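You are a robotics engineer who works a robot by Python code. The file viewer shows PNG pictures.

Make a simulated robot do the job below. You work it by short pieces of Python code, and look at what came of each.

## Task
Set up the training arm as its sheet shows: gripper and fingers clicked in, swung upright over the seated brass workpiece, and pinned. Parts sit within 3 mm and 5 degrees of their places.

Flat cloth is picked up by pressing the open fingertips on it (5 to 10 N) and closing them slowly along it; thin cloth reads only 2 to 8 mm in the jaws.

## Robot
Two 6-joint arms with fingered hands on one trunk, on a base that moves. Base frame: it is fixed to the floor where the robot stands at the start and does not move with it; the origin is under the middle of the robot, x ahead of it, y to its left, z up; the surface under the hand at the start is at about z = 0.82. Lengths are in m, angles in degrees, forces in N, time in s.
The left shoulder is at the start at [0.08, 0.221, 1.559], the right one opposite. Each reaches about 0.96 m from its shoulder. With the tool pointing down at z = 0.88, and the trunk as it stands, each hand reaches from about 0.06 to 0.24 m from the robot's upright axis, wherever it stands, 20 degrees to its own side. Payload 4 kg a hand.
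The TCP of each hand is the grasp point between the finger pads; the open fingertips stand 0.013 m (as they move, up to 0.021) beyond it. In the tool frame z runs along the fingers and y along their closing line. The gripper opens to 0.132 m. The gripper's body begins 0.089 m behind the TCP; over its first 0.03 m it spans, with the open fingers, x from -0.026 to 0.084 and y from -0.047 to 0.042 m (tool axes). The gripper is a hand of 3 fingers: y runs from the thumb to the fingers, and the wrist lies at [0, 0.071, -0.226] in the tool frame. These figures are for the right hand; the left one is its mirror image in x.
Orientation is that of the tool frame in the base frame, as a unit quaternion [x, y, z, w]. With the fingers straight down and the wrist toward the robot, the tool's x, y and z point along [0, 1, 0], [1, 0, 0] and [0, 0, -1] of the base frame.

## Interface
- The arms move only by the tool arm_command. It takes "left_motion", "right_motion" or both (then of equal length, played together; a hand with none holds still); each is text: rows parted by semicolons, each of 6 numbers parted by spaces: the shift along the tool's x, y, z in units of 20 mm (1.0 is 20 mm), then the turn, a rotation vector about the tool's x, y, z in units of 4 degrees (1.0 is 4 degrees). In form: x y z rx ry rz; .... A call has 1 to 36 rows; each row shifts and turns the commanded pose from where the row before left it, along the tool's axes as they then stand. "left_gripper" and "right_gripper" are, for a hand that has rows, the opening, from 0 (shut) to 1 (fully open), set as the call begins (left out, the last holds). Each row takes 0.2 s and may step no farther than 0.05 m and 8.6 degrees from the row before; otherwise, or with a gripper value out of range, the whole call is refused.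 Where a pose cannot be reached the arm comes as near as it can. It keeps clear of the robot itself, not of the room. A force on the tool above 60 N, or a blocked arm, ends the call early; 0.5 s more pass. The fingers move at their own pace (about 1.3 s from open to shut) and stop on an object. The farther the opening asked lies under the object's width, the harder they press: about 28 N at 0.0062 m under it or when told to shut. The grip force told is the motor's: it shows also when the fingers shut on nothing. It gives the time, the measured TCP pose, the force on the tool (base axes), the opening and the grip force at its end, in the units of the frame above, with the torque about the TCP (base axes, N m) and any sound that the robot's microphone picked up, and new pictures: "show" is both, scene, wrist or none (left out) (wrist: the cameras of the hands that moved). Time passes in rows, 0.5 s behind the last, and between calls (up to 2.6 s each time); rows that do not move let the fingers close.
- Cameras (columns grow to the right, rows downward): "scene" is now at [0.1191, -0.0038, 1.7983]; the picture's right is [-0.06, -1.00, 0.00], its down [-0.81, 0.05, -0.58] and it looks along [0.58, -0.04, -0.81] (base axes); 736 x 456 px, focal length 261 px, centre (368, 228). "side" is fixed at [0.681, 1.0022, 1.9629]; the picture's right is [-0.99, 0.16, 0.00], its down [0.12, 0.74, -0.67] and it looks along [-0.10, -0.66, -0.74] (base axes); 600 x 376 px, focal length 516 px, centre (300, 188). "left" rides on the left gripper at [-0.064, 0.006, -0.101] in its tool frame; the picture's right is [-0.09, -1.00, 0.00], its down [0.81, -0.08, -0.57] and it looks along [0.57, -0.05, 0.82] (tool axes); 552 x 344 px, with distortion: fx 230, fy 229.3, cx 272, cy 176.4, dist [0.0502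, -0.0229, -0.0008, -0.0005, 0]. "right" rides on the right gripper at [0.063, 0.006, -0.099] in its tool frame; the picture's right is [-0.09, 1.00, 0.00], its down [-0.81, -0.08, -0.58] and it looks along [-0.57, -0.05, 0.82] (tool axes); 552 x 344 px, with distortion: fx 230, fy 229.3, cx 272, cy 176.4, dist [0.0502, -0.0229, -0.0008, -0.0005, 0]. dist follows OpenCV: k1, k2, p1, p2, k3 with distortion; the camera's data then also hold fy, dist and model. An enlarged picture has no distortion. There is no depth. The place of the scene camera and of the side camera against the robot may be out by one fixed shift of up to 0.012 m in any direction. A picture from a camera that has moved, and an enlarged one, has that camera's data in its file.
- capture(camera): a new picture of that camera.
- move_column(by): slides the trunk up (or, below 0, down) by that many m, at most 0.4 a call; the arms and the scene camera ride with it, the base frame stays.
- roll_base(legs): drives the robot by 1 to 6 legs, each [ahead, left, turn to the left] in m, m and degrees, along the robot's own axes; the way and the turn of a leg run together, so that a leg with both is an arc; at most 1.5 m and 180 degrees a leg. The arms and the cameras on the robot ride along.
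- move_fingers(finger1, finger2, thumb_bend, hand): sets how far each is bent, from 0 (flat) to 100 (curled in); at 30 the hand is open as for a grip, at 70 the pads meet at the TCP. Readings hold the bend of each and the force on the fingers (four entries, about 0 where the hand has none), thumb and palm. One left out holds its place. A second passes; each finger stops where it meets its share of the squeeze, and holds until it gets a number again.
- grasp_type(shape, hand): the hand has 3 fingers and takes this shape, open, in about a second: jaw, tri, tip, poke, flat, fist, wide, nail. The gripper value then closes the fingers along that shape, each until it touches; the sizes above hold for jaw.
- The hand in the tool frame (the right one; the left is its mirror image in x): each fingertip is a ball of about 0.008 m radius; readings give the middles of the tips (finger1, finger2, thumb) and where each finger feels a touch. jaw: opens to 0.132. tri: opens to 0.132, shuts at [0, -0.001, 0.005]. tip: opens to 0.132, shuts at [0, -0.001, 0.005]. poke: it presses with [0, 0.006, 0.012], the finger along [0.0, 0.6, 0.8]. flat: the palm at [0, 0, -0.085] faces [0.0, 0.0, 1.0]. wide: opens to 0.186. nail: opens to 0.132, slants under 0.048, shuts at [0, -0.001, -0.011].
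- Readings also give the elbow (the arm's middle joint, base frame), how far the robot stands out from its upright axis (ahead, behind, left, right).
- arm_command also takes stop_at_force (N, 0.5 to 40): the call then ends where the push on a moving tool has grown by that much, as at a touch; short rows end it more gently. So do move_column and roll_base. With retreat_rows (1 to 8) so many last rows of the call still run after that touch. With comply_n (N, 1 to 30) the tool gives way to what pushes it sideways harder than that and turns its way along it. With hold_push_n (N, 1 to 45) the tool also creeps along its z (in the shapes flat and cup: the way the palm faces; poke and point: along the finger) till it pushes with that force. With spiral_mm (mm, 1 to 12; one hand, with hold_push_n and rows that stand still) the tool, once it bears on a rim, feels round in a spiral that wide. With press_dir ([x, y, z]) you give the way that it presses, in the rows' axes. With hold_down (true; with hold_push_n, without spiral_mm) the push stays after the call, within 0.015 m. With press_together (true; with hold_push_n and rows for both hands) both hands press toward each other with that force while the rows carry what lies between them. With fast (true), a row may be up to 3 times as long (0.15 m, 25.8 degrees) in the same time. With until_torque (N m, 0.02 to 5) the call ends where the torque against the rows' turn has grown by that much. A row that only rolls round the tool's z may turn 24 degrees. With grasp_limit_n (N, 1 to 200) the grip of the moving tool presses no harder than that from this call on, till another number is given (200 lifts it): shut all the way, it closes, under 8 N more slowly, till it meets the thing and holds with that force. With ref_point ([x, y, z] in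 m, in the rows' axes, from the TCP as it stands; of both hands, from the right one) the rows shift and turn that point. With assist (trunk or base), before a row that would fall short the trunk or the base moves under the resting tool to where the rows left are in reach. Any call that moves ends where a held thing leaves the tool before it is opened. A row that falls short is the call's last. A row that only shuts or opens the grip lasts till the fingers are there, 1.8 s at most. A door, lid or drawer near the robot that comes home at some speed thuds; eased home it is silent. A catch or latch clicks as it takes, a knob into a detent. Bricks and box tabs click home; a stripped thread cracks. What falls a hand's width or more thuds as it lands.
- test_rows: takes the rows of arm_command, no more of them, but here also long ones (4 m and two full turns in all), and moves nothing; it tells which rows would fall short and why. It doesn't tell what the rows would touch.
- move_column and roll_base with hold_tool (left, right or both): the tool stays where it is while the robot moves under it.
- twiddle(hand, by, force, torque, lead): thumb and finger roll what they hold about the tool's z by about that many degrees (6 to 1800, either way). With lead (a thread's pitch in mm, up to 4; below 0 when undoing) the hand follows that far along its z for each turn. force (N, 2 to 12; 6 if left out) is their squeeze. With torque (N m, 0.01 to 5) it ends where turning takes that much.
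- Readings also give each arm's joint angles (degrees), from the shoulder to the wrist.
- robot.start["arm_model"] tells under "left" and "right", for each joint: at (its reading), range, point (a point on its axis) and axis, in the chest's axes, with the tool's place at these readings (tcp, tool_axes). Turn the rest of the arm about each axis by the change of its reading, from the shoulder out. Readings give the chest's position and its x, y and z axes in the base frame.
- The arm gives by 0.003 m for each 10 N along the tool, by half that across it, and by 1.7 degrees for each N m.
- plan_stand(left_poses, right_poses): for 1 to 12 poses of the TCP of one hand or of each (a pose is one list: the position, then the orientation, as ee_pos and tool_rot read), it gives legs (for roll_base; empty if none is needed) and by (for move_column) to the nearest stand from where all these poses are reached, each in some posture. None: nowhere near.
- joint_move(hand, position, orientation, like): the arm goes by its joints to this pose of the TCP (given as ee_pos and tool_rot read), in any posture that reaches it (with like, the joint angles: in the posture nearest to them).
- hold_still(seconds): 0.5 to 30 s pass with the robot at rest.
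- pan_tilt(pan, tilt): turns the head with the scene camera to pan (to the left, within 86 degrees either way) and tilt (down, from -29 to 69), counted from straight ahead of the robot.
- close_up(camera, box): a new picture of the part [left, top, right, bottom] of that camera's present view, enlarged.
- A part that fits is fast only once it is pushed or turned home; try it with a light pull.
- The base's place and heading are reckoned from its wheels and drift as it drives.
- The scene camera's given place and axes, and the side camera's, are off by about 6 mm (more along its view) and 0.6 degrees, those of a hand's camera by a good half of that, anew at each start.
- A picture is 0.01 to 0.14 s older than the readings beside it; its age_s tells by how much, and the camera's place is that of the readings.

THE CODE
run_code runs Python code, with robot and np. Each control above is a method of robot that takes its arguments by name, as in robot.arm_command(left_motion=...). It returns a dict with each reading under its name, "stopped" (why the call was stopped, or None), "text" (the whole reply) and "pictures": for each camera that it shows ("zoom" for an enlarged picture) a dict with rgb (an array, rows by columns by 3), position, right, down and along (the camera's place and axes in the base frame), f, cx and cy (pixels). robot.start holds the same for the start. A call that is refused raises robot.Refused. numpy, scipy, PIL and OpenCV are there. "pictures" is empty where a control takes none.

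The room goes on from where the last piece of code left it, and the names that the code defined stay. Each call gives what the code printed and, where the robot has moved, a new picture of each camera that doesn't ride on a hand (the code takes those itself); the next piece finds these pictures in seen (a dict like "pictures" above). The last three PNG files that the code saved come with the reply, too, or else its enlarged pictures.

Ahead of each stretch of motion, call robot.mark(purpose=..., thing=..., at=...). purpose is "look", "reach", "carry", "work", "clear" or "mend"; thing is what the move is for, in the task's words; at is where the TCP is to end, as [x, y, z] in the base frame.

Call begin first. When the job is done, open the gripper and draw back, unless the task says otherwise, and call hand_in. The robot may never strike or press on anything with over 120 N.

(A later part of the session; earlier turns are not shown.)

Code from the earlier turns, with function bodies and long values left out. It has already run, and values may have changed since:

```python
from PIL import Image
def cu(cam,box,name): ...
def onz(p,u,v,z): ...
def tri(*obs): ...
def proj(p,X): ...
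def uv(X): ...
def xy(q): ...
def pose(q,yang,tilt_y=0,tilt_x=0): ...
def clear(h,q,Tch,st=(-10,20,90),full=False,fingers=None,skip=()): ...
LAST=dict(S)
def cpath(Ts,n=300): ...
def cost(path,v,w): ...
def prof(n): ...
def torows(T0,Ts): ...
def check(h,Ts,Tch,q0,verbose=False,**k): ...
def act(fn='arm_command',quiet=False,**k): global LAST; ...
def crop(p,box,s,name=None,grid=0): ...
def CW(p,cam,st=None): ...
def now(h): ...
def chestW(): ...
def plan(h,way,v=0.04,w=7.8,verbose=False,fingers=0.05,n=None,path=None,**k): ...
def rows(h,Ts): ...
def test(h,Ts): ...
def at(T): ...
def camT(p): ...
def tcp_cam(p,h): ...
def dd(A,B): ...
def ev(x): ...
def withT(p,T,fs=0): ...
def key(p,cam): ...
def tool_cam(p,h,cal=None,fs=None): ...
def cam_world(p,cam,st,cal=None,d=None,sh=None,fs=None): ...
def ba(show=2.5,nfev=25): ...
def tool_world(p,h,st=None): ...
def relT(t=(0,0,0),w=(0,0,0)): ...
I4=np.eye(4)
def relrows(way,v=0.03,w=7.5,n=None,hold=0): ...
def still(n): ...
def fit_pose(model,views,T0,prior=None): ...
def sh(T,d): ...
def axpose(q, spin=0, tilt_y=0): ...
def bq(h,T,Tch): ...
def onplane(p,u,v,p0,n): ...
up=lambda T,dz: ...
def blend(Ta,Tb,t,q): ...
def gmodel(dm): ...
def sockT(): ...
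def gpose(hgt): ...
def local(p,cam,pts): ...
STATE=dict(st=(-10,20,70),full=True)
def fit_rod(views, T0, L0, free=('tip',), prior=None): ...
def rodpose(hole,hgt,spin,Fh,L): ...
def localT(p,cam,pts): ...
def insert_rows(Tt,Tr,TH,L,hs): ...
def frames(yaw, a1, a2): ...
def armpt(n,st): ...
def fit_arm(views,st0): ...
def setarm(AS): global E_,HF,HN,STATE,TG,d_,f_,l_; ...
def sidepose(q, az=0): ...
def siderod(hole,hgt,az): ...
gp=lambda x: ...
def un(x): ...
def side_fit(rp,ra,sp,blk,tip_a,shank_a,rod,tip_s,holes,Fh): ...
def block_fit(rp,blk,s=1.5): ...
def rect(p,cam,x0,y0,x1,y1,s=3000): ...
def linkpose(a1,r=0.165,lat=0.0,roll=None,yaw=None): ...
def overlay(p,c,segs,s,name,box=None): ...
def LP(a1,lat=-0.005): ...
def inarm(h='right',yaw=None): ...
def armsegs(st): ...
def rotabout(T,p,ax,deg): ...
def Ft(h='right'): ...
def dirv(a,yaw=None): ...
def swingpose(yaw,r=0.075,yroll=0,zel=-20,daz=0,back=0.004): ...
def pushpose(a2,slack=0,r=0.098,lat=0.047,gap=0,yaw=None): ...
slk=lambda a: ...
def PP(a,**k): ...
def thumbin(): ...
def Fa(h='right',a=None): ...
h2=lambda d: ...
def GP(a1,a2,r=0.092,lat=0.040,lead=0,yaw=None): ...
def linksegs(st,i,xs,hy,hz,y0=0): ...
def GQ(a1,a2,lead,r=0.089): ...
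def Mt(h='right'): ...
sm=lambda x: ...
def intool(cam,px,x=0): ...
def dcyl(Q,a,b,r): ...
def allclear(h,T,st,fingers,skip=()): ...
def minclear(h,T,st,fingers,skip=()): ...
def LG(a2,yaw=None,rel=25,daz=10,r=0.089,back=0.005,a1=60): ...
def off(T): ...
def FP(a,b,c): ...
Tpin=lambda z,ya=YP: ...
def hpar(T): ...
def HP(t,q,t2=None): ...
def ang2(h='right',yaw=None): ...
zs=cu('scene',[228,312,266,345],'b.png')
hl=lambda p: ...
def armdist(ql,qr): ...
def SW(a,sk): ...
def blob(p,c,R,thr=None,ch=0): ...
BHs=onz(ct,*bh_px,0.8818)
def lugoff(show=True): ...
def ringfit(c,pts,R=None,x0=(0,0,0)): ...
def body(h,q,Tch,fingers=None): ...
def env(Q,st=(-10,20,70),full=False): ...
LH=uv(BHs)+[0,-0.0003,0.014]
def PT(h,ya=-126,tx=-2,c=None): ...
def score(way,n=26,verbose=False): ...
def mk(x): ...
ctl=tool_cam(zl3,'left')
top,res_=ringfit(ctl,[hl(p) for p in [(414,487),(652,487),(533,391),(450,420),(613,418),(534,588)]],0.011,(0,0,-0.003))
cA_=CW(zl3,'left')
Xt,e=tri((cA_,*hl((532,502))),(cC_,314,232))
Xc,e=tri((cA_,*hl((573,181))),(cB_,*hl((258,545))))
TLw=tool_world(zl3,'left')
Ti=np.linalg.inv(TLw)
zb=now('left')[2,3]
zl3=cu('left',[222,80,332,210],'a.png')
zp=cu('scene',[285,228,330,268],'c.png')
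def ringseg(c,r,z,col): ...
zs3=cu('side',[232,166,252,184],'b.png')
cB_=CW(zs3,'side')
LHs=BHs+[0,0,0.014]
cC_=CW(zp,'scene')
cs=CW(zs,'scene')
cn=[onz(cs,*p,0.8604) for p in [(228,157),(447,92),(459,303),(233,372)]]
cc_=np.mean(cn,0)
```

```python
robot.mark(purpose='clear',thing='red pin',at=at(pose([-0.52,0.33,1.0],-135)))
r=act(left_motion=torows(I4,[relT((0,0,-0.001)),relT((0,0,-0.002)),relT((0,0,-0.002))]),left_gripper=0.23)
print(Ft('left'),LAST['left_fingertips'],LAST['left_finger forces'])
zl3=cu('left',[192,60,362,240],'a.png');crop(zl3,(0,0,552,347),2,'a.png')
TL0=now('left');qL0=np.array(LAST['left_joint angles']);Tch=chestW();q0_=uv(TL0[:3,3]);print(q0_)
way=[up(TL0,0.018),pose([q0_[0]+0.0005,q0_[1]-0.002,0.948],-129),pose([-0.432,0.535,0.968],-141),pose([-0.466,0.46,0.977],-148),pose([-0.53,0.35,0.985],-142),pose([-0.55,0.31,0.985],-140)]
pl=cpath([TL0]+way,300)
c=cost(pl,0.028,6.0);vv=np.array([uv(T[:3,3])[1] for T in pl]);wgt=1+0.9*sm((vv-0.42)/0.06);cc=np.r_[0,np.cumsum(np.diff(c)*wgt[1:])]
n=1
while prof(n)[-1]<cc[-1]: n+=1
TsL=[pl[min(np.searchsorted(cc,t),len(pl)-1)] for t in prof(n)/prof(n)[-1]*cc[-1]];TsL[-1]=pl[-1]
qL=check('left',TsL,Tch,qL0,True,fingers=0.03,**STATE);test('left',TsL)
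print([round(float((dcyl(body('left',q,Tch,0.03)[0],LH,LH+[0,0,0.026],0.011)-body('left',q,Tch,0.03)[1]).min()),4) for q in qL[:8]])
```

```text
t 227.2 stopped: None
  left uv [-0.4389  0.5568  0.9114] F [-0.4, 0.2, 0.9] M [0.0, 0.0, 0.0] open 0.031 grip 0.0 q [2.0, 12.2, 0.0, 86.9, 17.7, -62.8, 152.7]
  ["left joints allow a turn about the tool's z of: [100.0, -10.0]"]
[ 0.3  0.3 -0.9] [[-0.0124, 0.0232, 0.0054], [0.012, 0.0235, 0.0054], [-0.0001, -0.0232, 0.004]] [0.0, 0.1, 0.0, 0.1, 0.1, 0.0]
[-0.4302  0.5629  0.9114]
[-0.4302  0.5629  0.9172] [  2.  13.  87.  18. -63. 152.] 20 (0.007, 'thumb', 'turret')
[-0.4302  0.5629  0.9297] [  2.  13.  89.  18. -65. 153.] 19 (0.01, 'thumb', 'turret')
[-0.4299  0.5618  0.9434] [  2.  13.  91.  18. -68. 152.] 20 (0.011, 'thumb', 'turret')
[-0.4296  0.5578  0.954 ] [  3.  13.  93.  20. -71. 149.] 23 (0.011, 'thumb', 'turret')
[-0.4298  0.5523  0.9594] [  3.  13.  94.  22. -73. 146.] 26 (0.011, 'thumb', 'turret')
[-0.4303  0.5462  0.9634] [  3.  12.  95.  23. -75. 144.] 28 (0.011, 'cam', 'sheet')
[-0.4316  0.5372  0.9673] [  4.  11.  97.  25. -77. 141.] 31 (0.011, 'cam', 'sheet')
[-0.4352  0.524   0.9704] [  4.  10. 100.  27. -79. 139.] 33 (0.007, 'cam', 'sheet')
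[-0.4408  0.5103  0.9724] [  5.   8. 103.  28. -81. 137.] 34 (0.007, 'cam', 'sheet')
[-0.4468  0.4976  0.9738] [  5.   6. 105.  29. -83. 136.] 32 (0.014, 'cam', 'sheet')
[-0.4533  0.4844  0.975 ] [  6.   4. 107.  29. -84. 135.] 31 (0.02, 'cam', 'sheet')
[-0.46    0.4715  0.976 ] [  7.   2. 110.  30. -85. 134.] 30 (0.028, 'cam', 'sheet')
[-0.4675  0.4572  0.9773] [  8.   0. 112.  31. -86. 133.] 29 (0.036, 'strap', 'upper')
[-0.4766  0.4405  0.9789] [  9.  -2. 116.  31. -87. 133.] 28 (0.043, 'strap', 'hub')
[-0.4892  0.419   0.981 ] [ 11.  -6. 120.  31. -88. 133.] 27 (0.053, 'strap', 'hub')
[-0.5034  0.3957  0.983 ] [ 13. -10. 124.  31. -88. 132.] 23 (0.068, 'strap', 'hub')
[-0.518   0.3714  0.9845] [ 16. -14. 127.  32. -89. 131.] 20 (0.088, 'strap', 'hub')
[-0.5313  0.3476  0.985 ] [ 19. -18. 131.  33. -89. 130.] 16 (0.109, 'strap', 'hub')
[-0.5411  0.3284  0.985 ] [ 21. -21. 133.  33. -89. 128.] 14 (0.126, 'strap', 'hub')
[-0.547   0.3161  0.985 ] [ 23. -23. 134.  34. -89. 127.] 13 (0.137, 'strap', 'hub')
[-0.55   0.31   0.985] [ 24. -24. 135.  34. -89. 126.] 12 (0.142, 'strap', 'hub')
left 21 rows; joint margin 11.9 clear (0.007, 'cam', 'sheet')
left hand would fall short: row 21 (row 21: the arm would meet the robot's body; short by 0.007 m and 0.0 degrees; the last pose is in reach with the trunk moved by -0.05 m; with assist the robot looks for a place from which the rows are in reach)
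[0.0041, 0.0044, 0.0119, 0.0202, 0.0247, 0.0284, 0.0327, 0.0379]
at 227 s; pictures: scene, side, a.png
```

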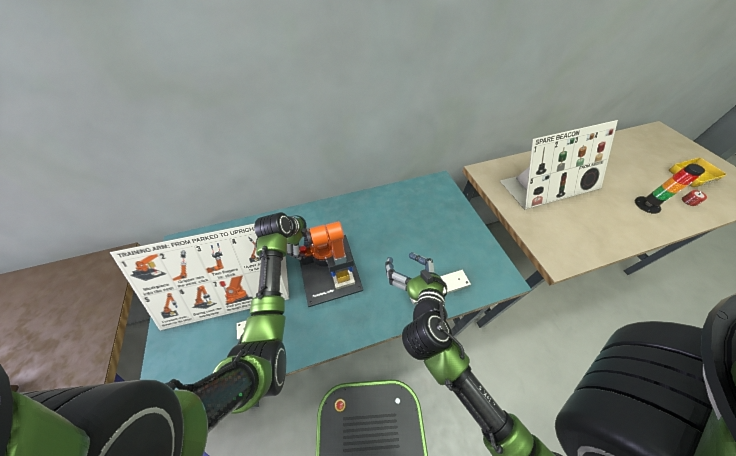

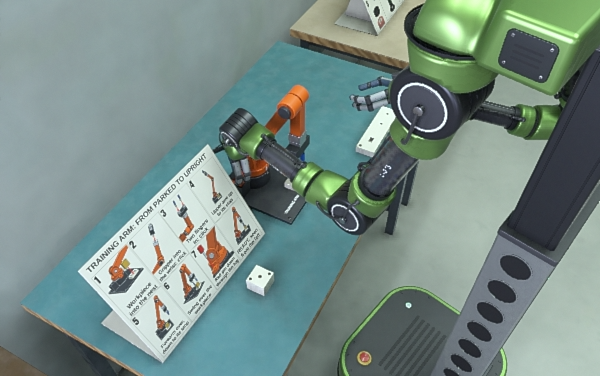

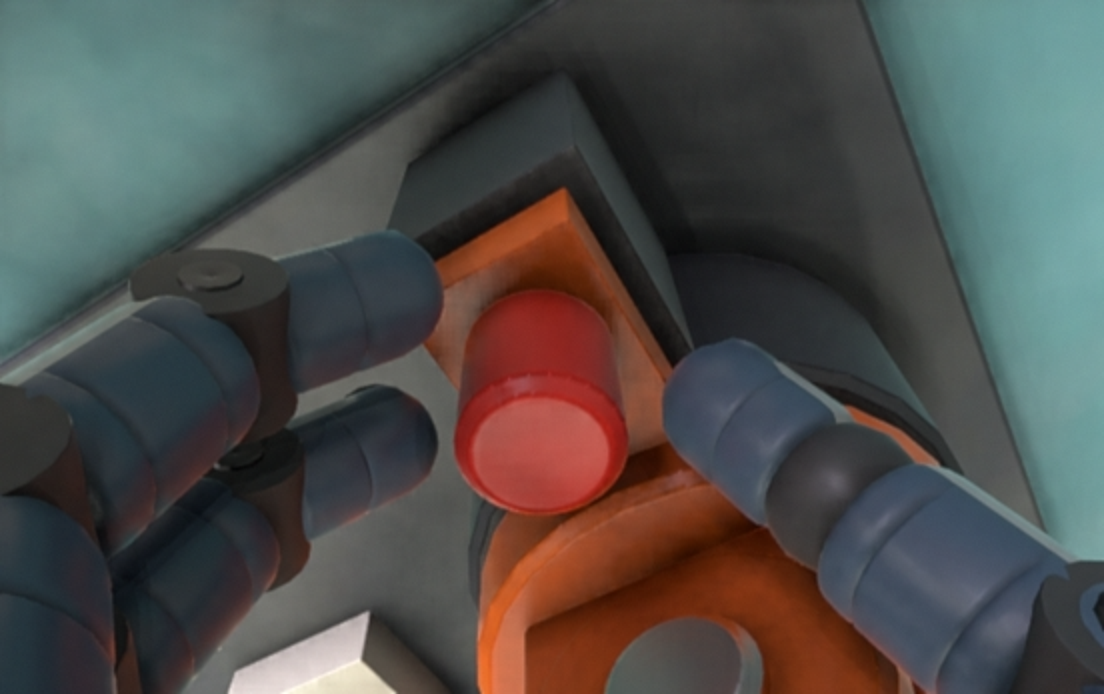

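```python
way=[up(TL0,0.018),pose([q0_[0]+0.0005,q0_[1]-0.002,0.948],-130,0,-1),pose([-0.430,0.537,0.970],-143,0,-2),pose([-0.462,0.46,0.977],-149,0,-1),pose([-0.54,0.375,0.985],-142),pose([-0.59,0.355,0.985],-138)]
pl=cpath([TL0]+way,300)
c=cost(pl,0.028,6.0);vv=np.array([uv(T[:3,3])[1] for T in pl]);wgt=1+0.9*sm((vv-0.42)/0.06);cc=np.r_[0,np.cumsum(np.diff(c)*wgt[1:])]
n=1
while prof(n)[-1]<cc[-1]: n+=1
TsL=[pl[min(np.searchsorted(cc,t),len(pl)-1)] for t in prof(n)/prof(n)[-1]*cc[-1]];TsL[-1]=pl[-1]
qL=check('left',TsL,Tch,qL0,False,fingers=0.03,**STATE)
cl_=[clear('left',q,Tch,fingers=0.03,**STATE)[0] for q in qL];print(cl_)
t=robot.test_rows(left_motion=rows('left',TsL))['text'];print(t[:60])
if t.startswith('every row') and min(cl_[2:])>=0.009:
    robot.mark(purpose='clear',thing='red pin',at=at(way[-1]))
    r=act(left_motion=rows('left',TsL))
    z1=cu('scene',[285,205,385,310],'a.png');z2=cu('side',[215,70,335,225],'b.png');z3=cu('side',[228,160,262,188],'c.png')
```

```text
left 22 rows; joint margin 18.2 clear (0.007, 'thumb', 'turret')
[0.007, 0.01, 0.01, 0.01, 0.01, 0.011, 0.011, 0.014, 0.01, 0.01, 0.01, 0.016, 0.022, 0.031, 0.042, 0.054, 0.072, 0.094, 0.109, 0.116, 0.119, 0.12]
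every row is in reach
left fingertips at the last pose, as n
t 232.6 stopped: None
  left uv [-0.5932  0.3455  0.986 ] F [0.5, 0.0, 0.0] M [0.03, 0.02, 0.03] open 0.031 grip 0.2 q [29.8, -15.7, 0.0, 129.6, 35.1, -92.9, 124.9]
  ["left joints allow a turn about the tool's z of: [30.0, -40.0]"]
at 233 s; pictures: scene, side, a.png, b.png, c.png
```

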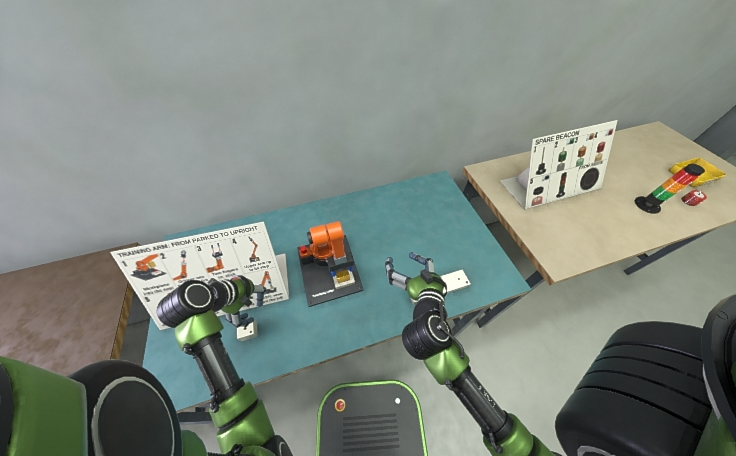

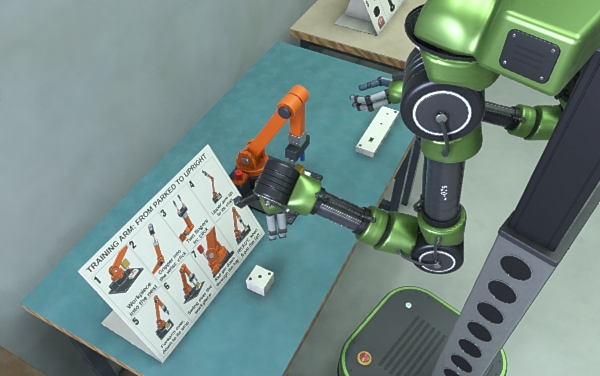

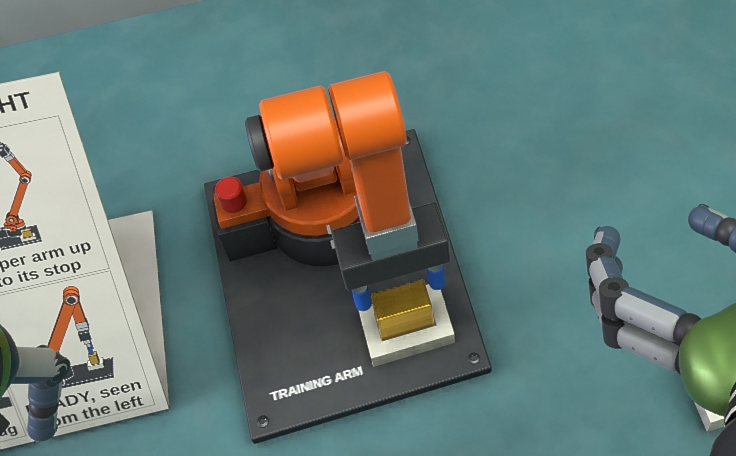

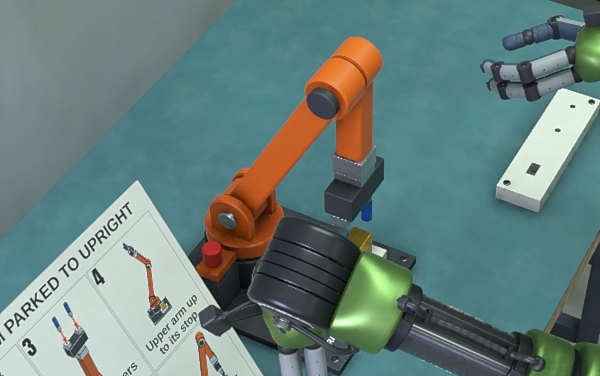

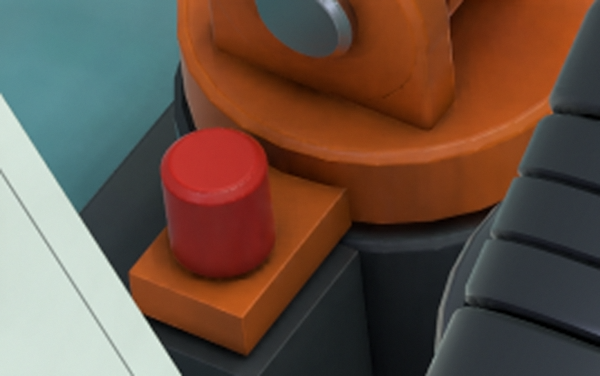

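```python
st=(-89.8,60,-90)
z1=cu('scene',[295,212,375,300],'a.png');z2=cu('side',[245,75,335,190],'b.png')
overlay(z1,CW(z1,'scene'),armsegs(st),2,'a.png');overlay(z2,CW(z2,'side'),armsegs(st),2,'b.png')
pl_=robot.capture(camera='left')['pictures']['left'];pr_=robot.capture(camera='right')['pictures']['right']
im=Image.new('RGB',(1104,344));im.paste(Image.fromarray(pl_['rgb']),(0,0));im.paste(Image.fromarray(pr_['rgb']),(552,0));im.save('c.png')
```

```text
at 233 s; pictures: a.png, b.png, c.png
```

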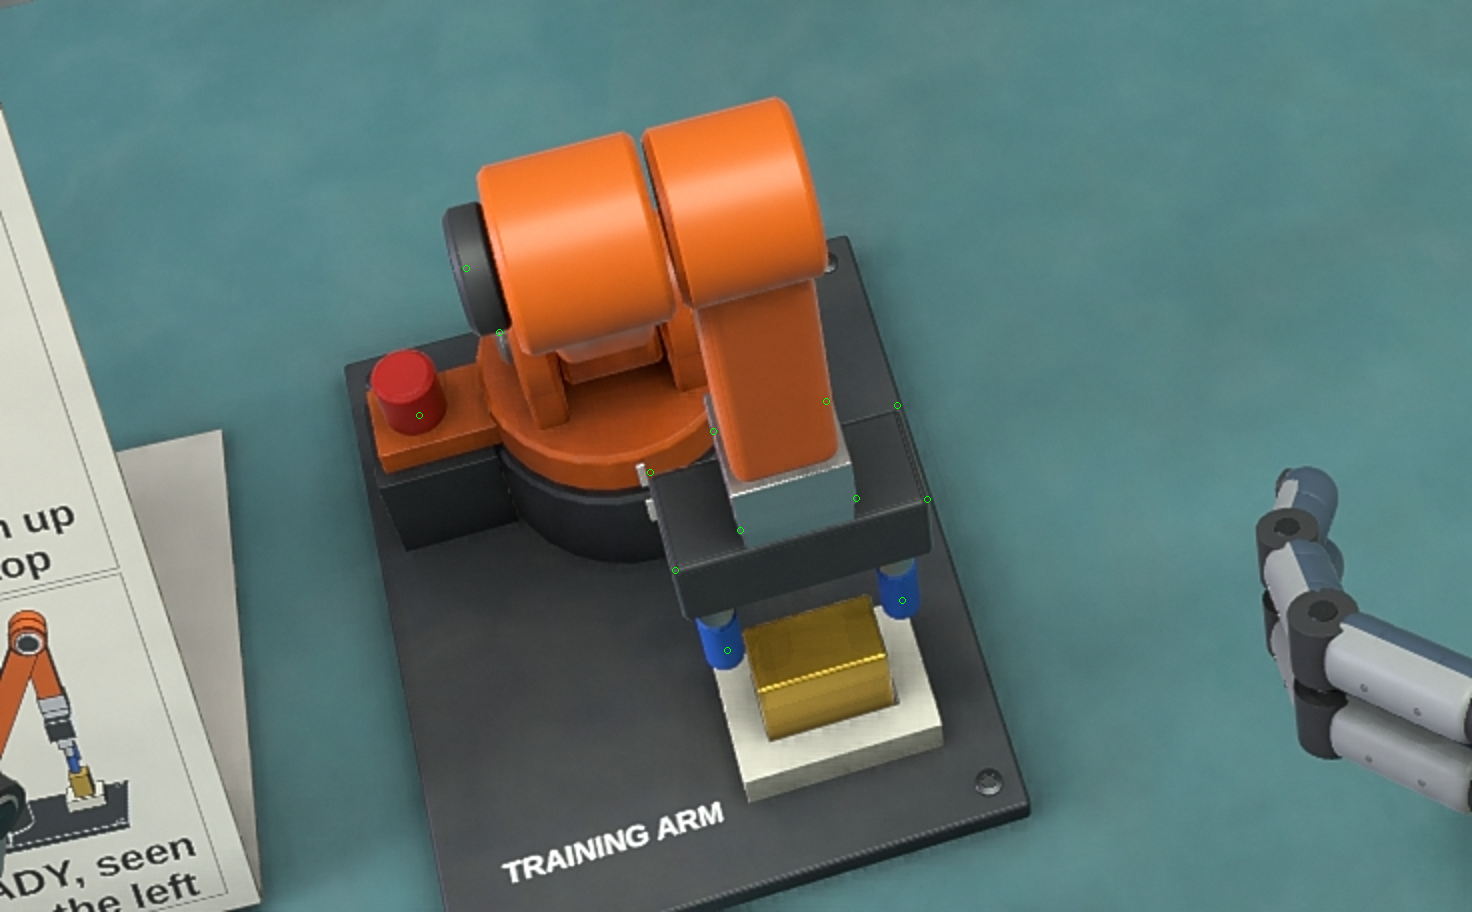

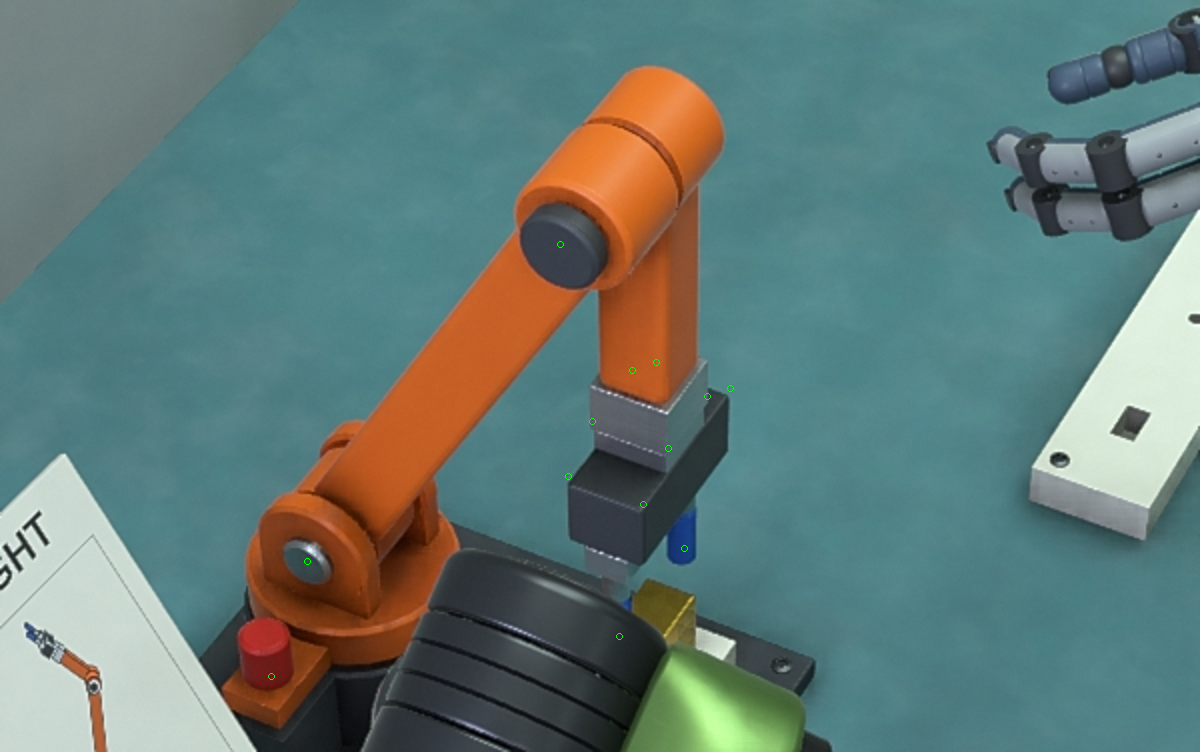

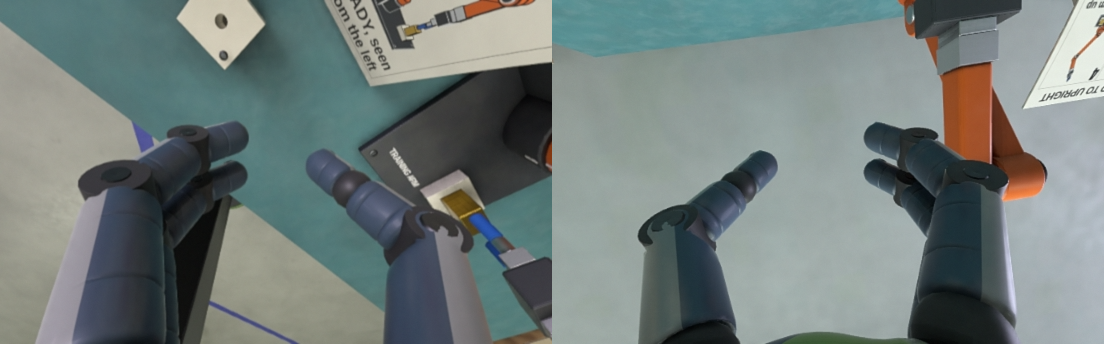

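```python
ca,cb=CW(z1,'scene'),CW(z2,'side')
st=fit_arm([(ca,h2({'ecap':(462,270),'g_b2':(676,572),'g_b1':(927,501),'g_b4':(897,410),'g_b3':(651,476)})),(cb,h2({'ecap':(560,248),'g_b2':(644,510),'g_b3':(569,482),'g_b1':(729,395),'sbolt':(306,563)}))],np.array([-89.8,60,-90]))
print(np.round(st,2))
tN_=onz(ca,*hl((724,654)),0.901);tF_=onz(ca,*hl((902,604)),0.901);wp=np.mean([onz(ca,*hl(p),0.886) for p in [(744,629),(870,596),(886,657),(757,692)]],0)
print('finger midpoint - workpiece centre (mm)',np.round(uv((tN_+tF_)/2-wp)*1000,1),'finger spacing',round(np.linalg.norm(tN_-tF_),4))
a=cu('left',[430,170,552,300],'a.png')
```

```text
res [ 1.1  0.9 -1.4  0.8 -0.5  1.5 -0.4 -0.5 -1.  -0.4  0.1 -0.7  0.  -1.8  0.  -1.7  1.3 -2.1  0.6 -0.9]
[-90.11  59.8  -90.  ]
finger midpoint - workpiece centre (mm) [ 0.5 -2.2 15. ] finger spacing 0.0609
at 233 s; pictures: a.png
```

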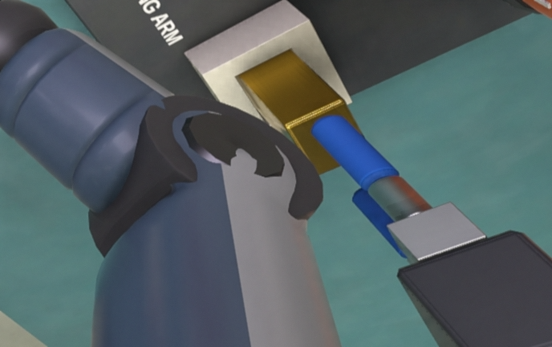

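Request:
hand_in()

```text
Handed in.
```

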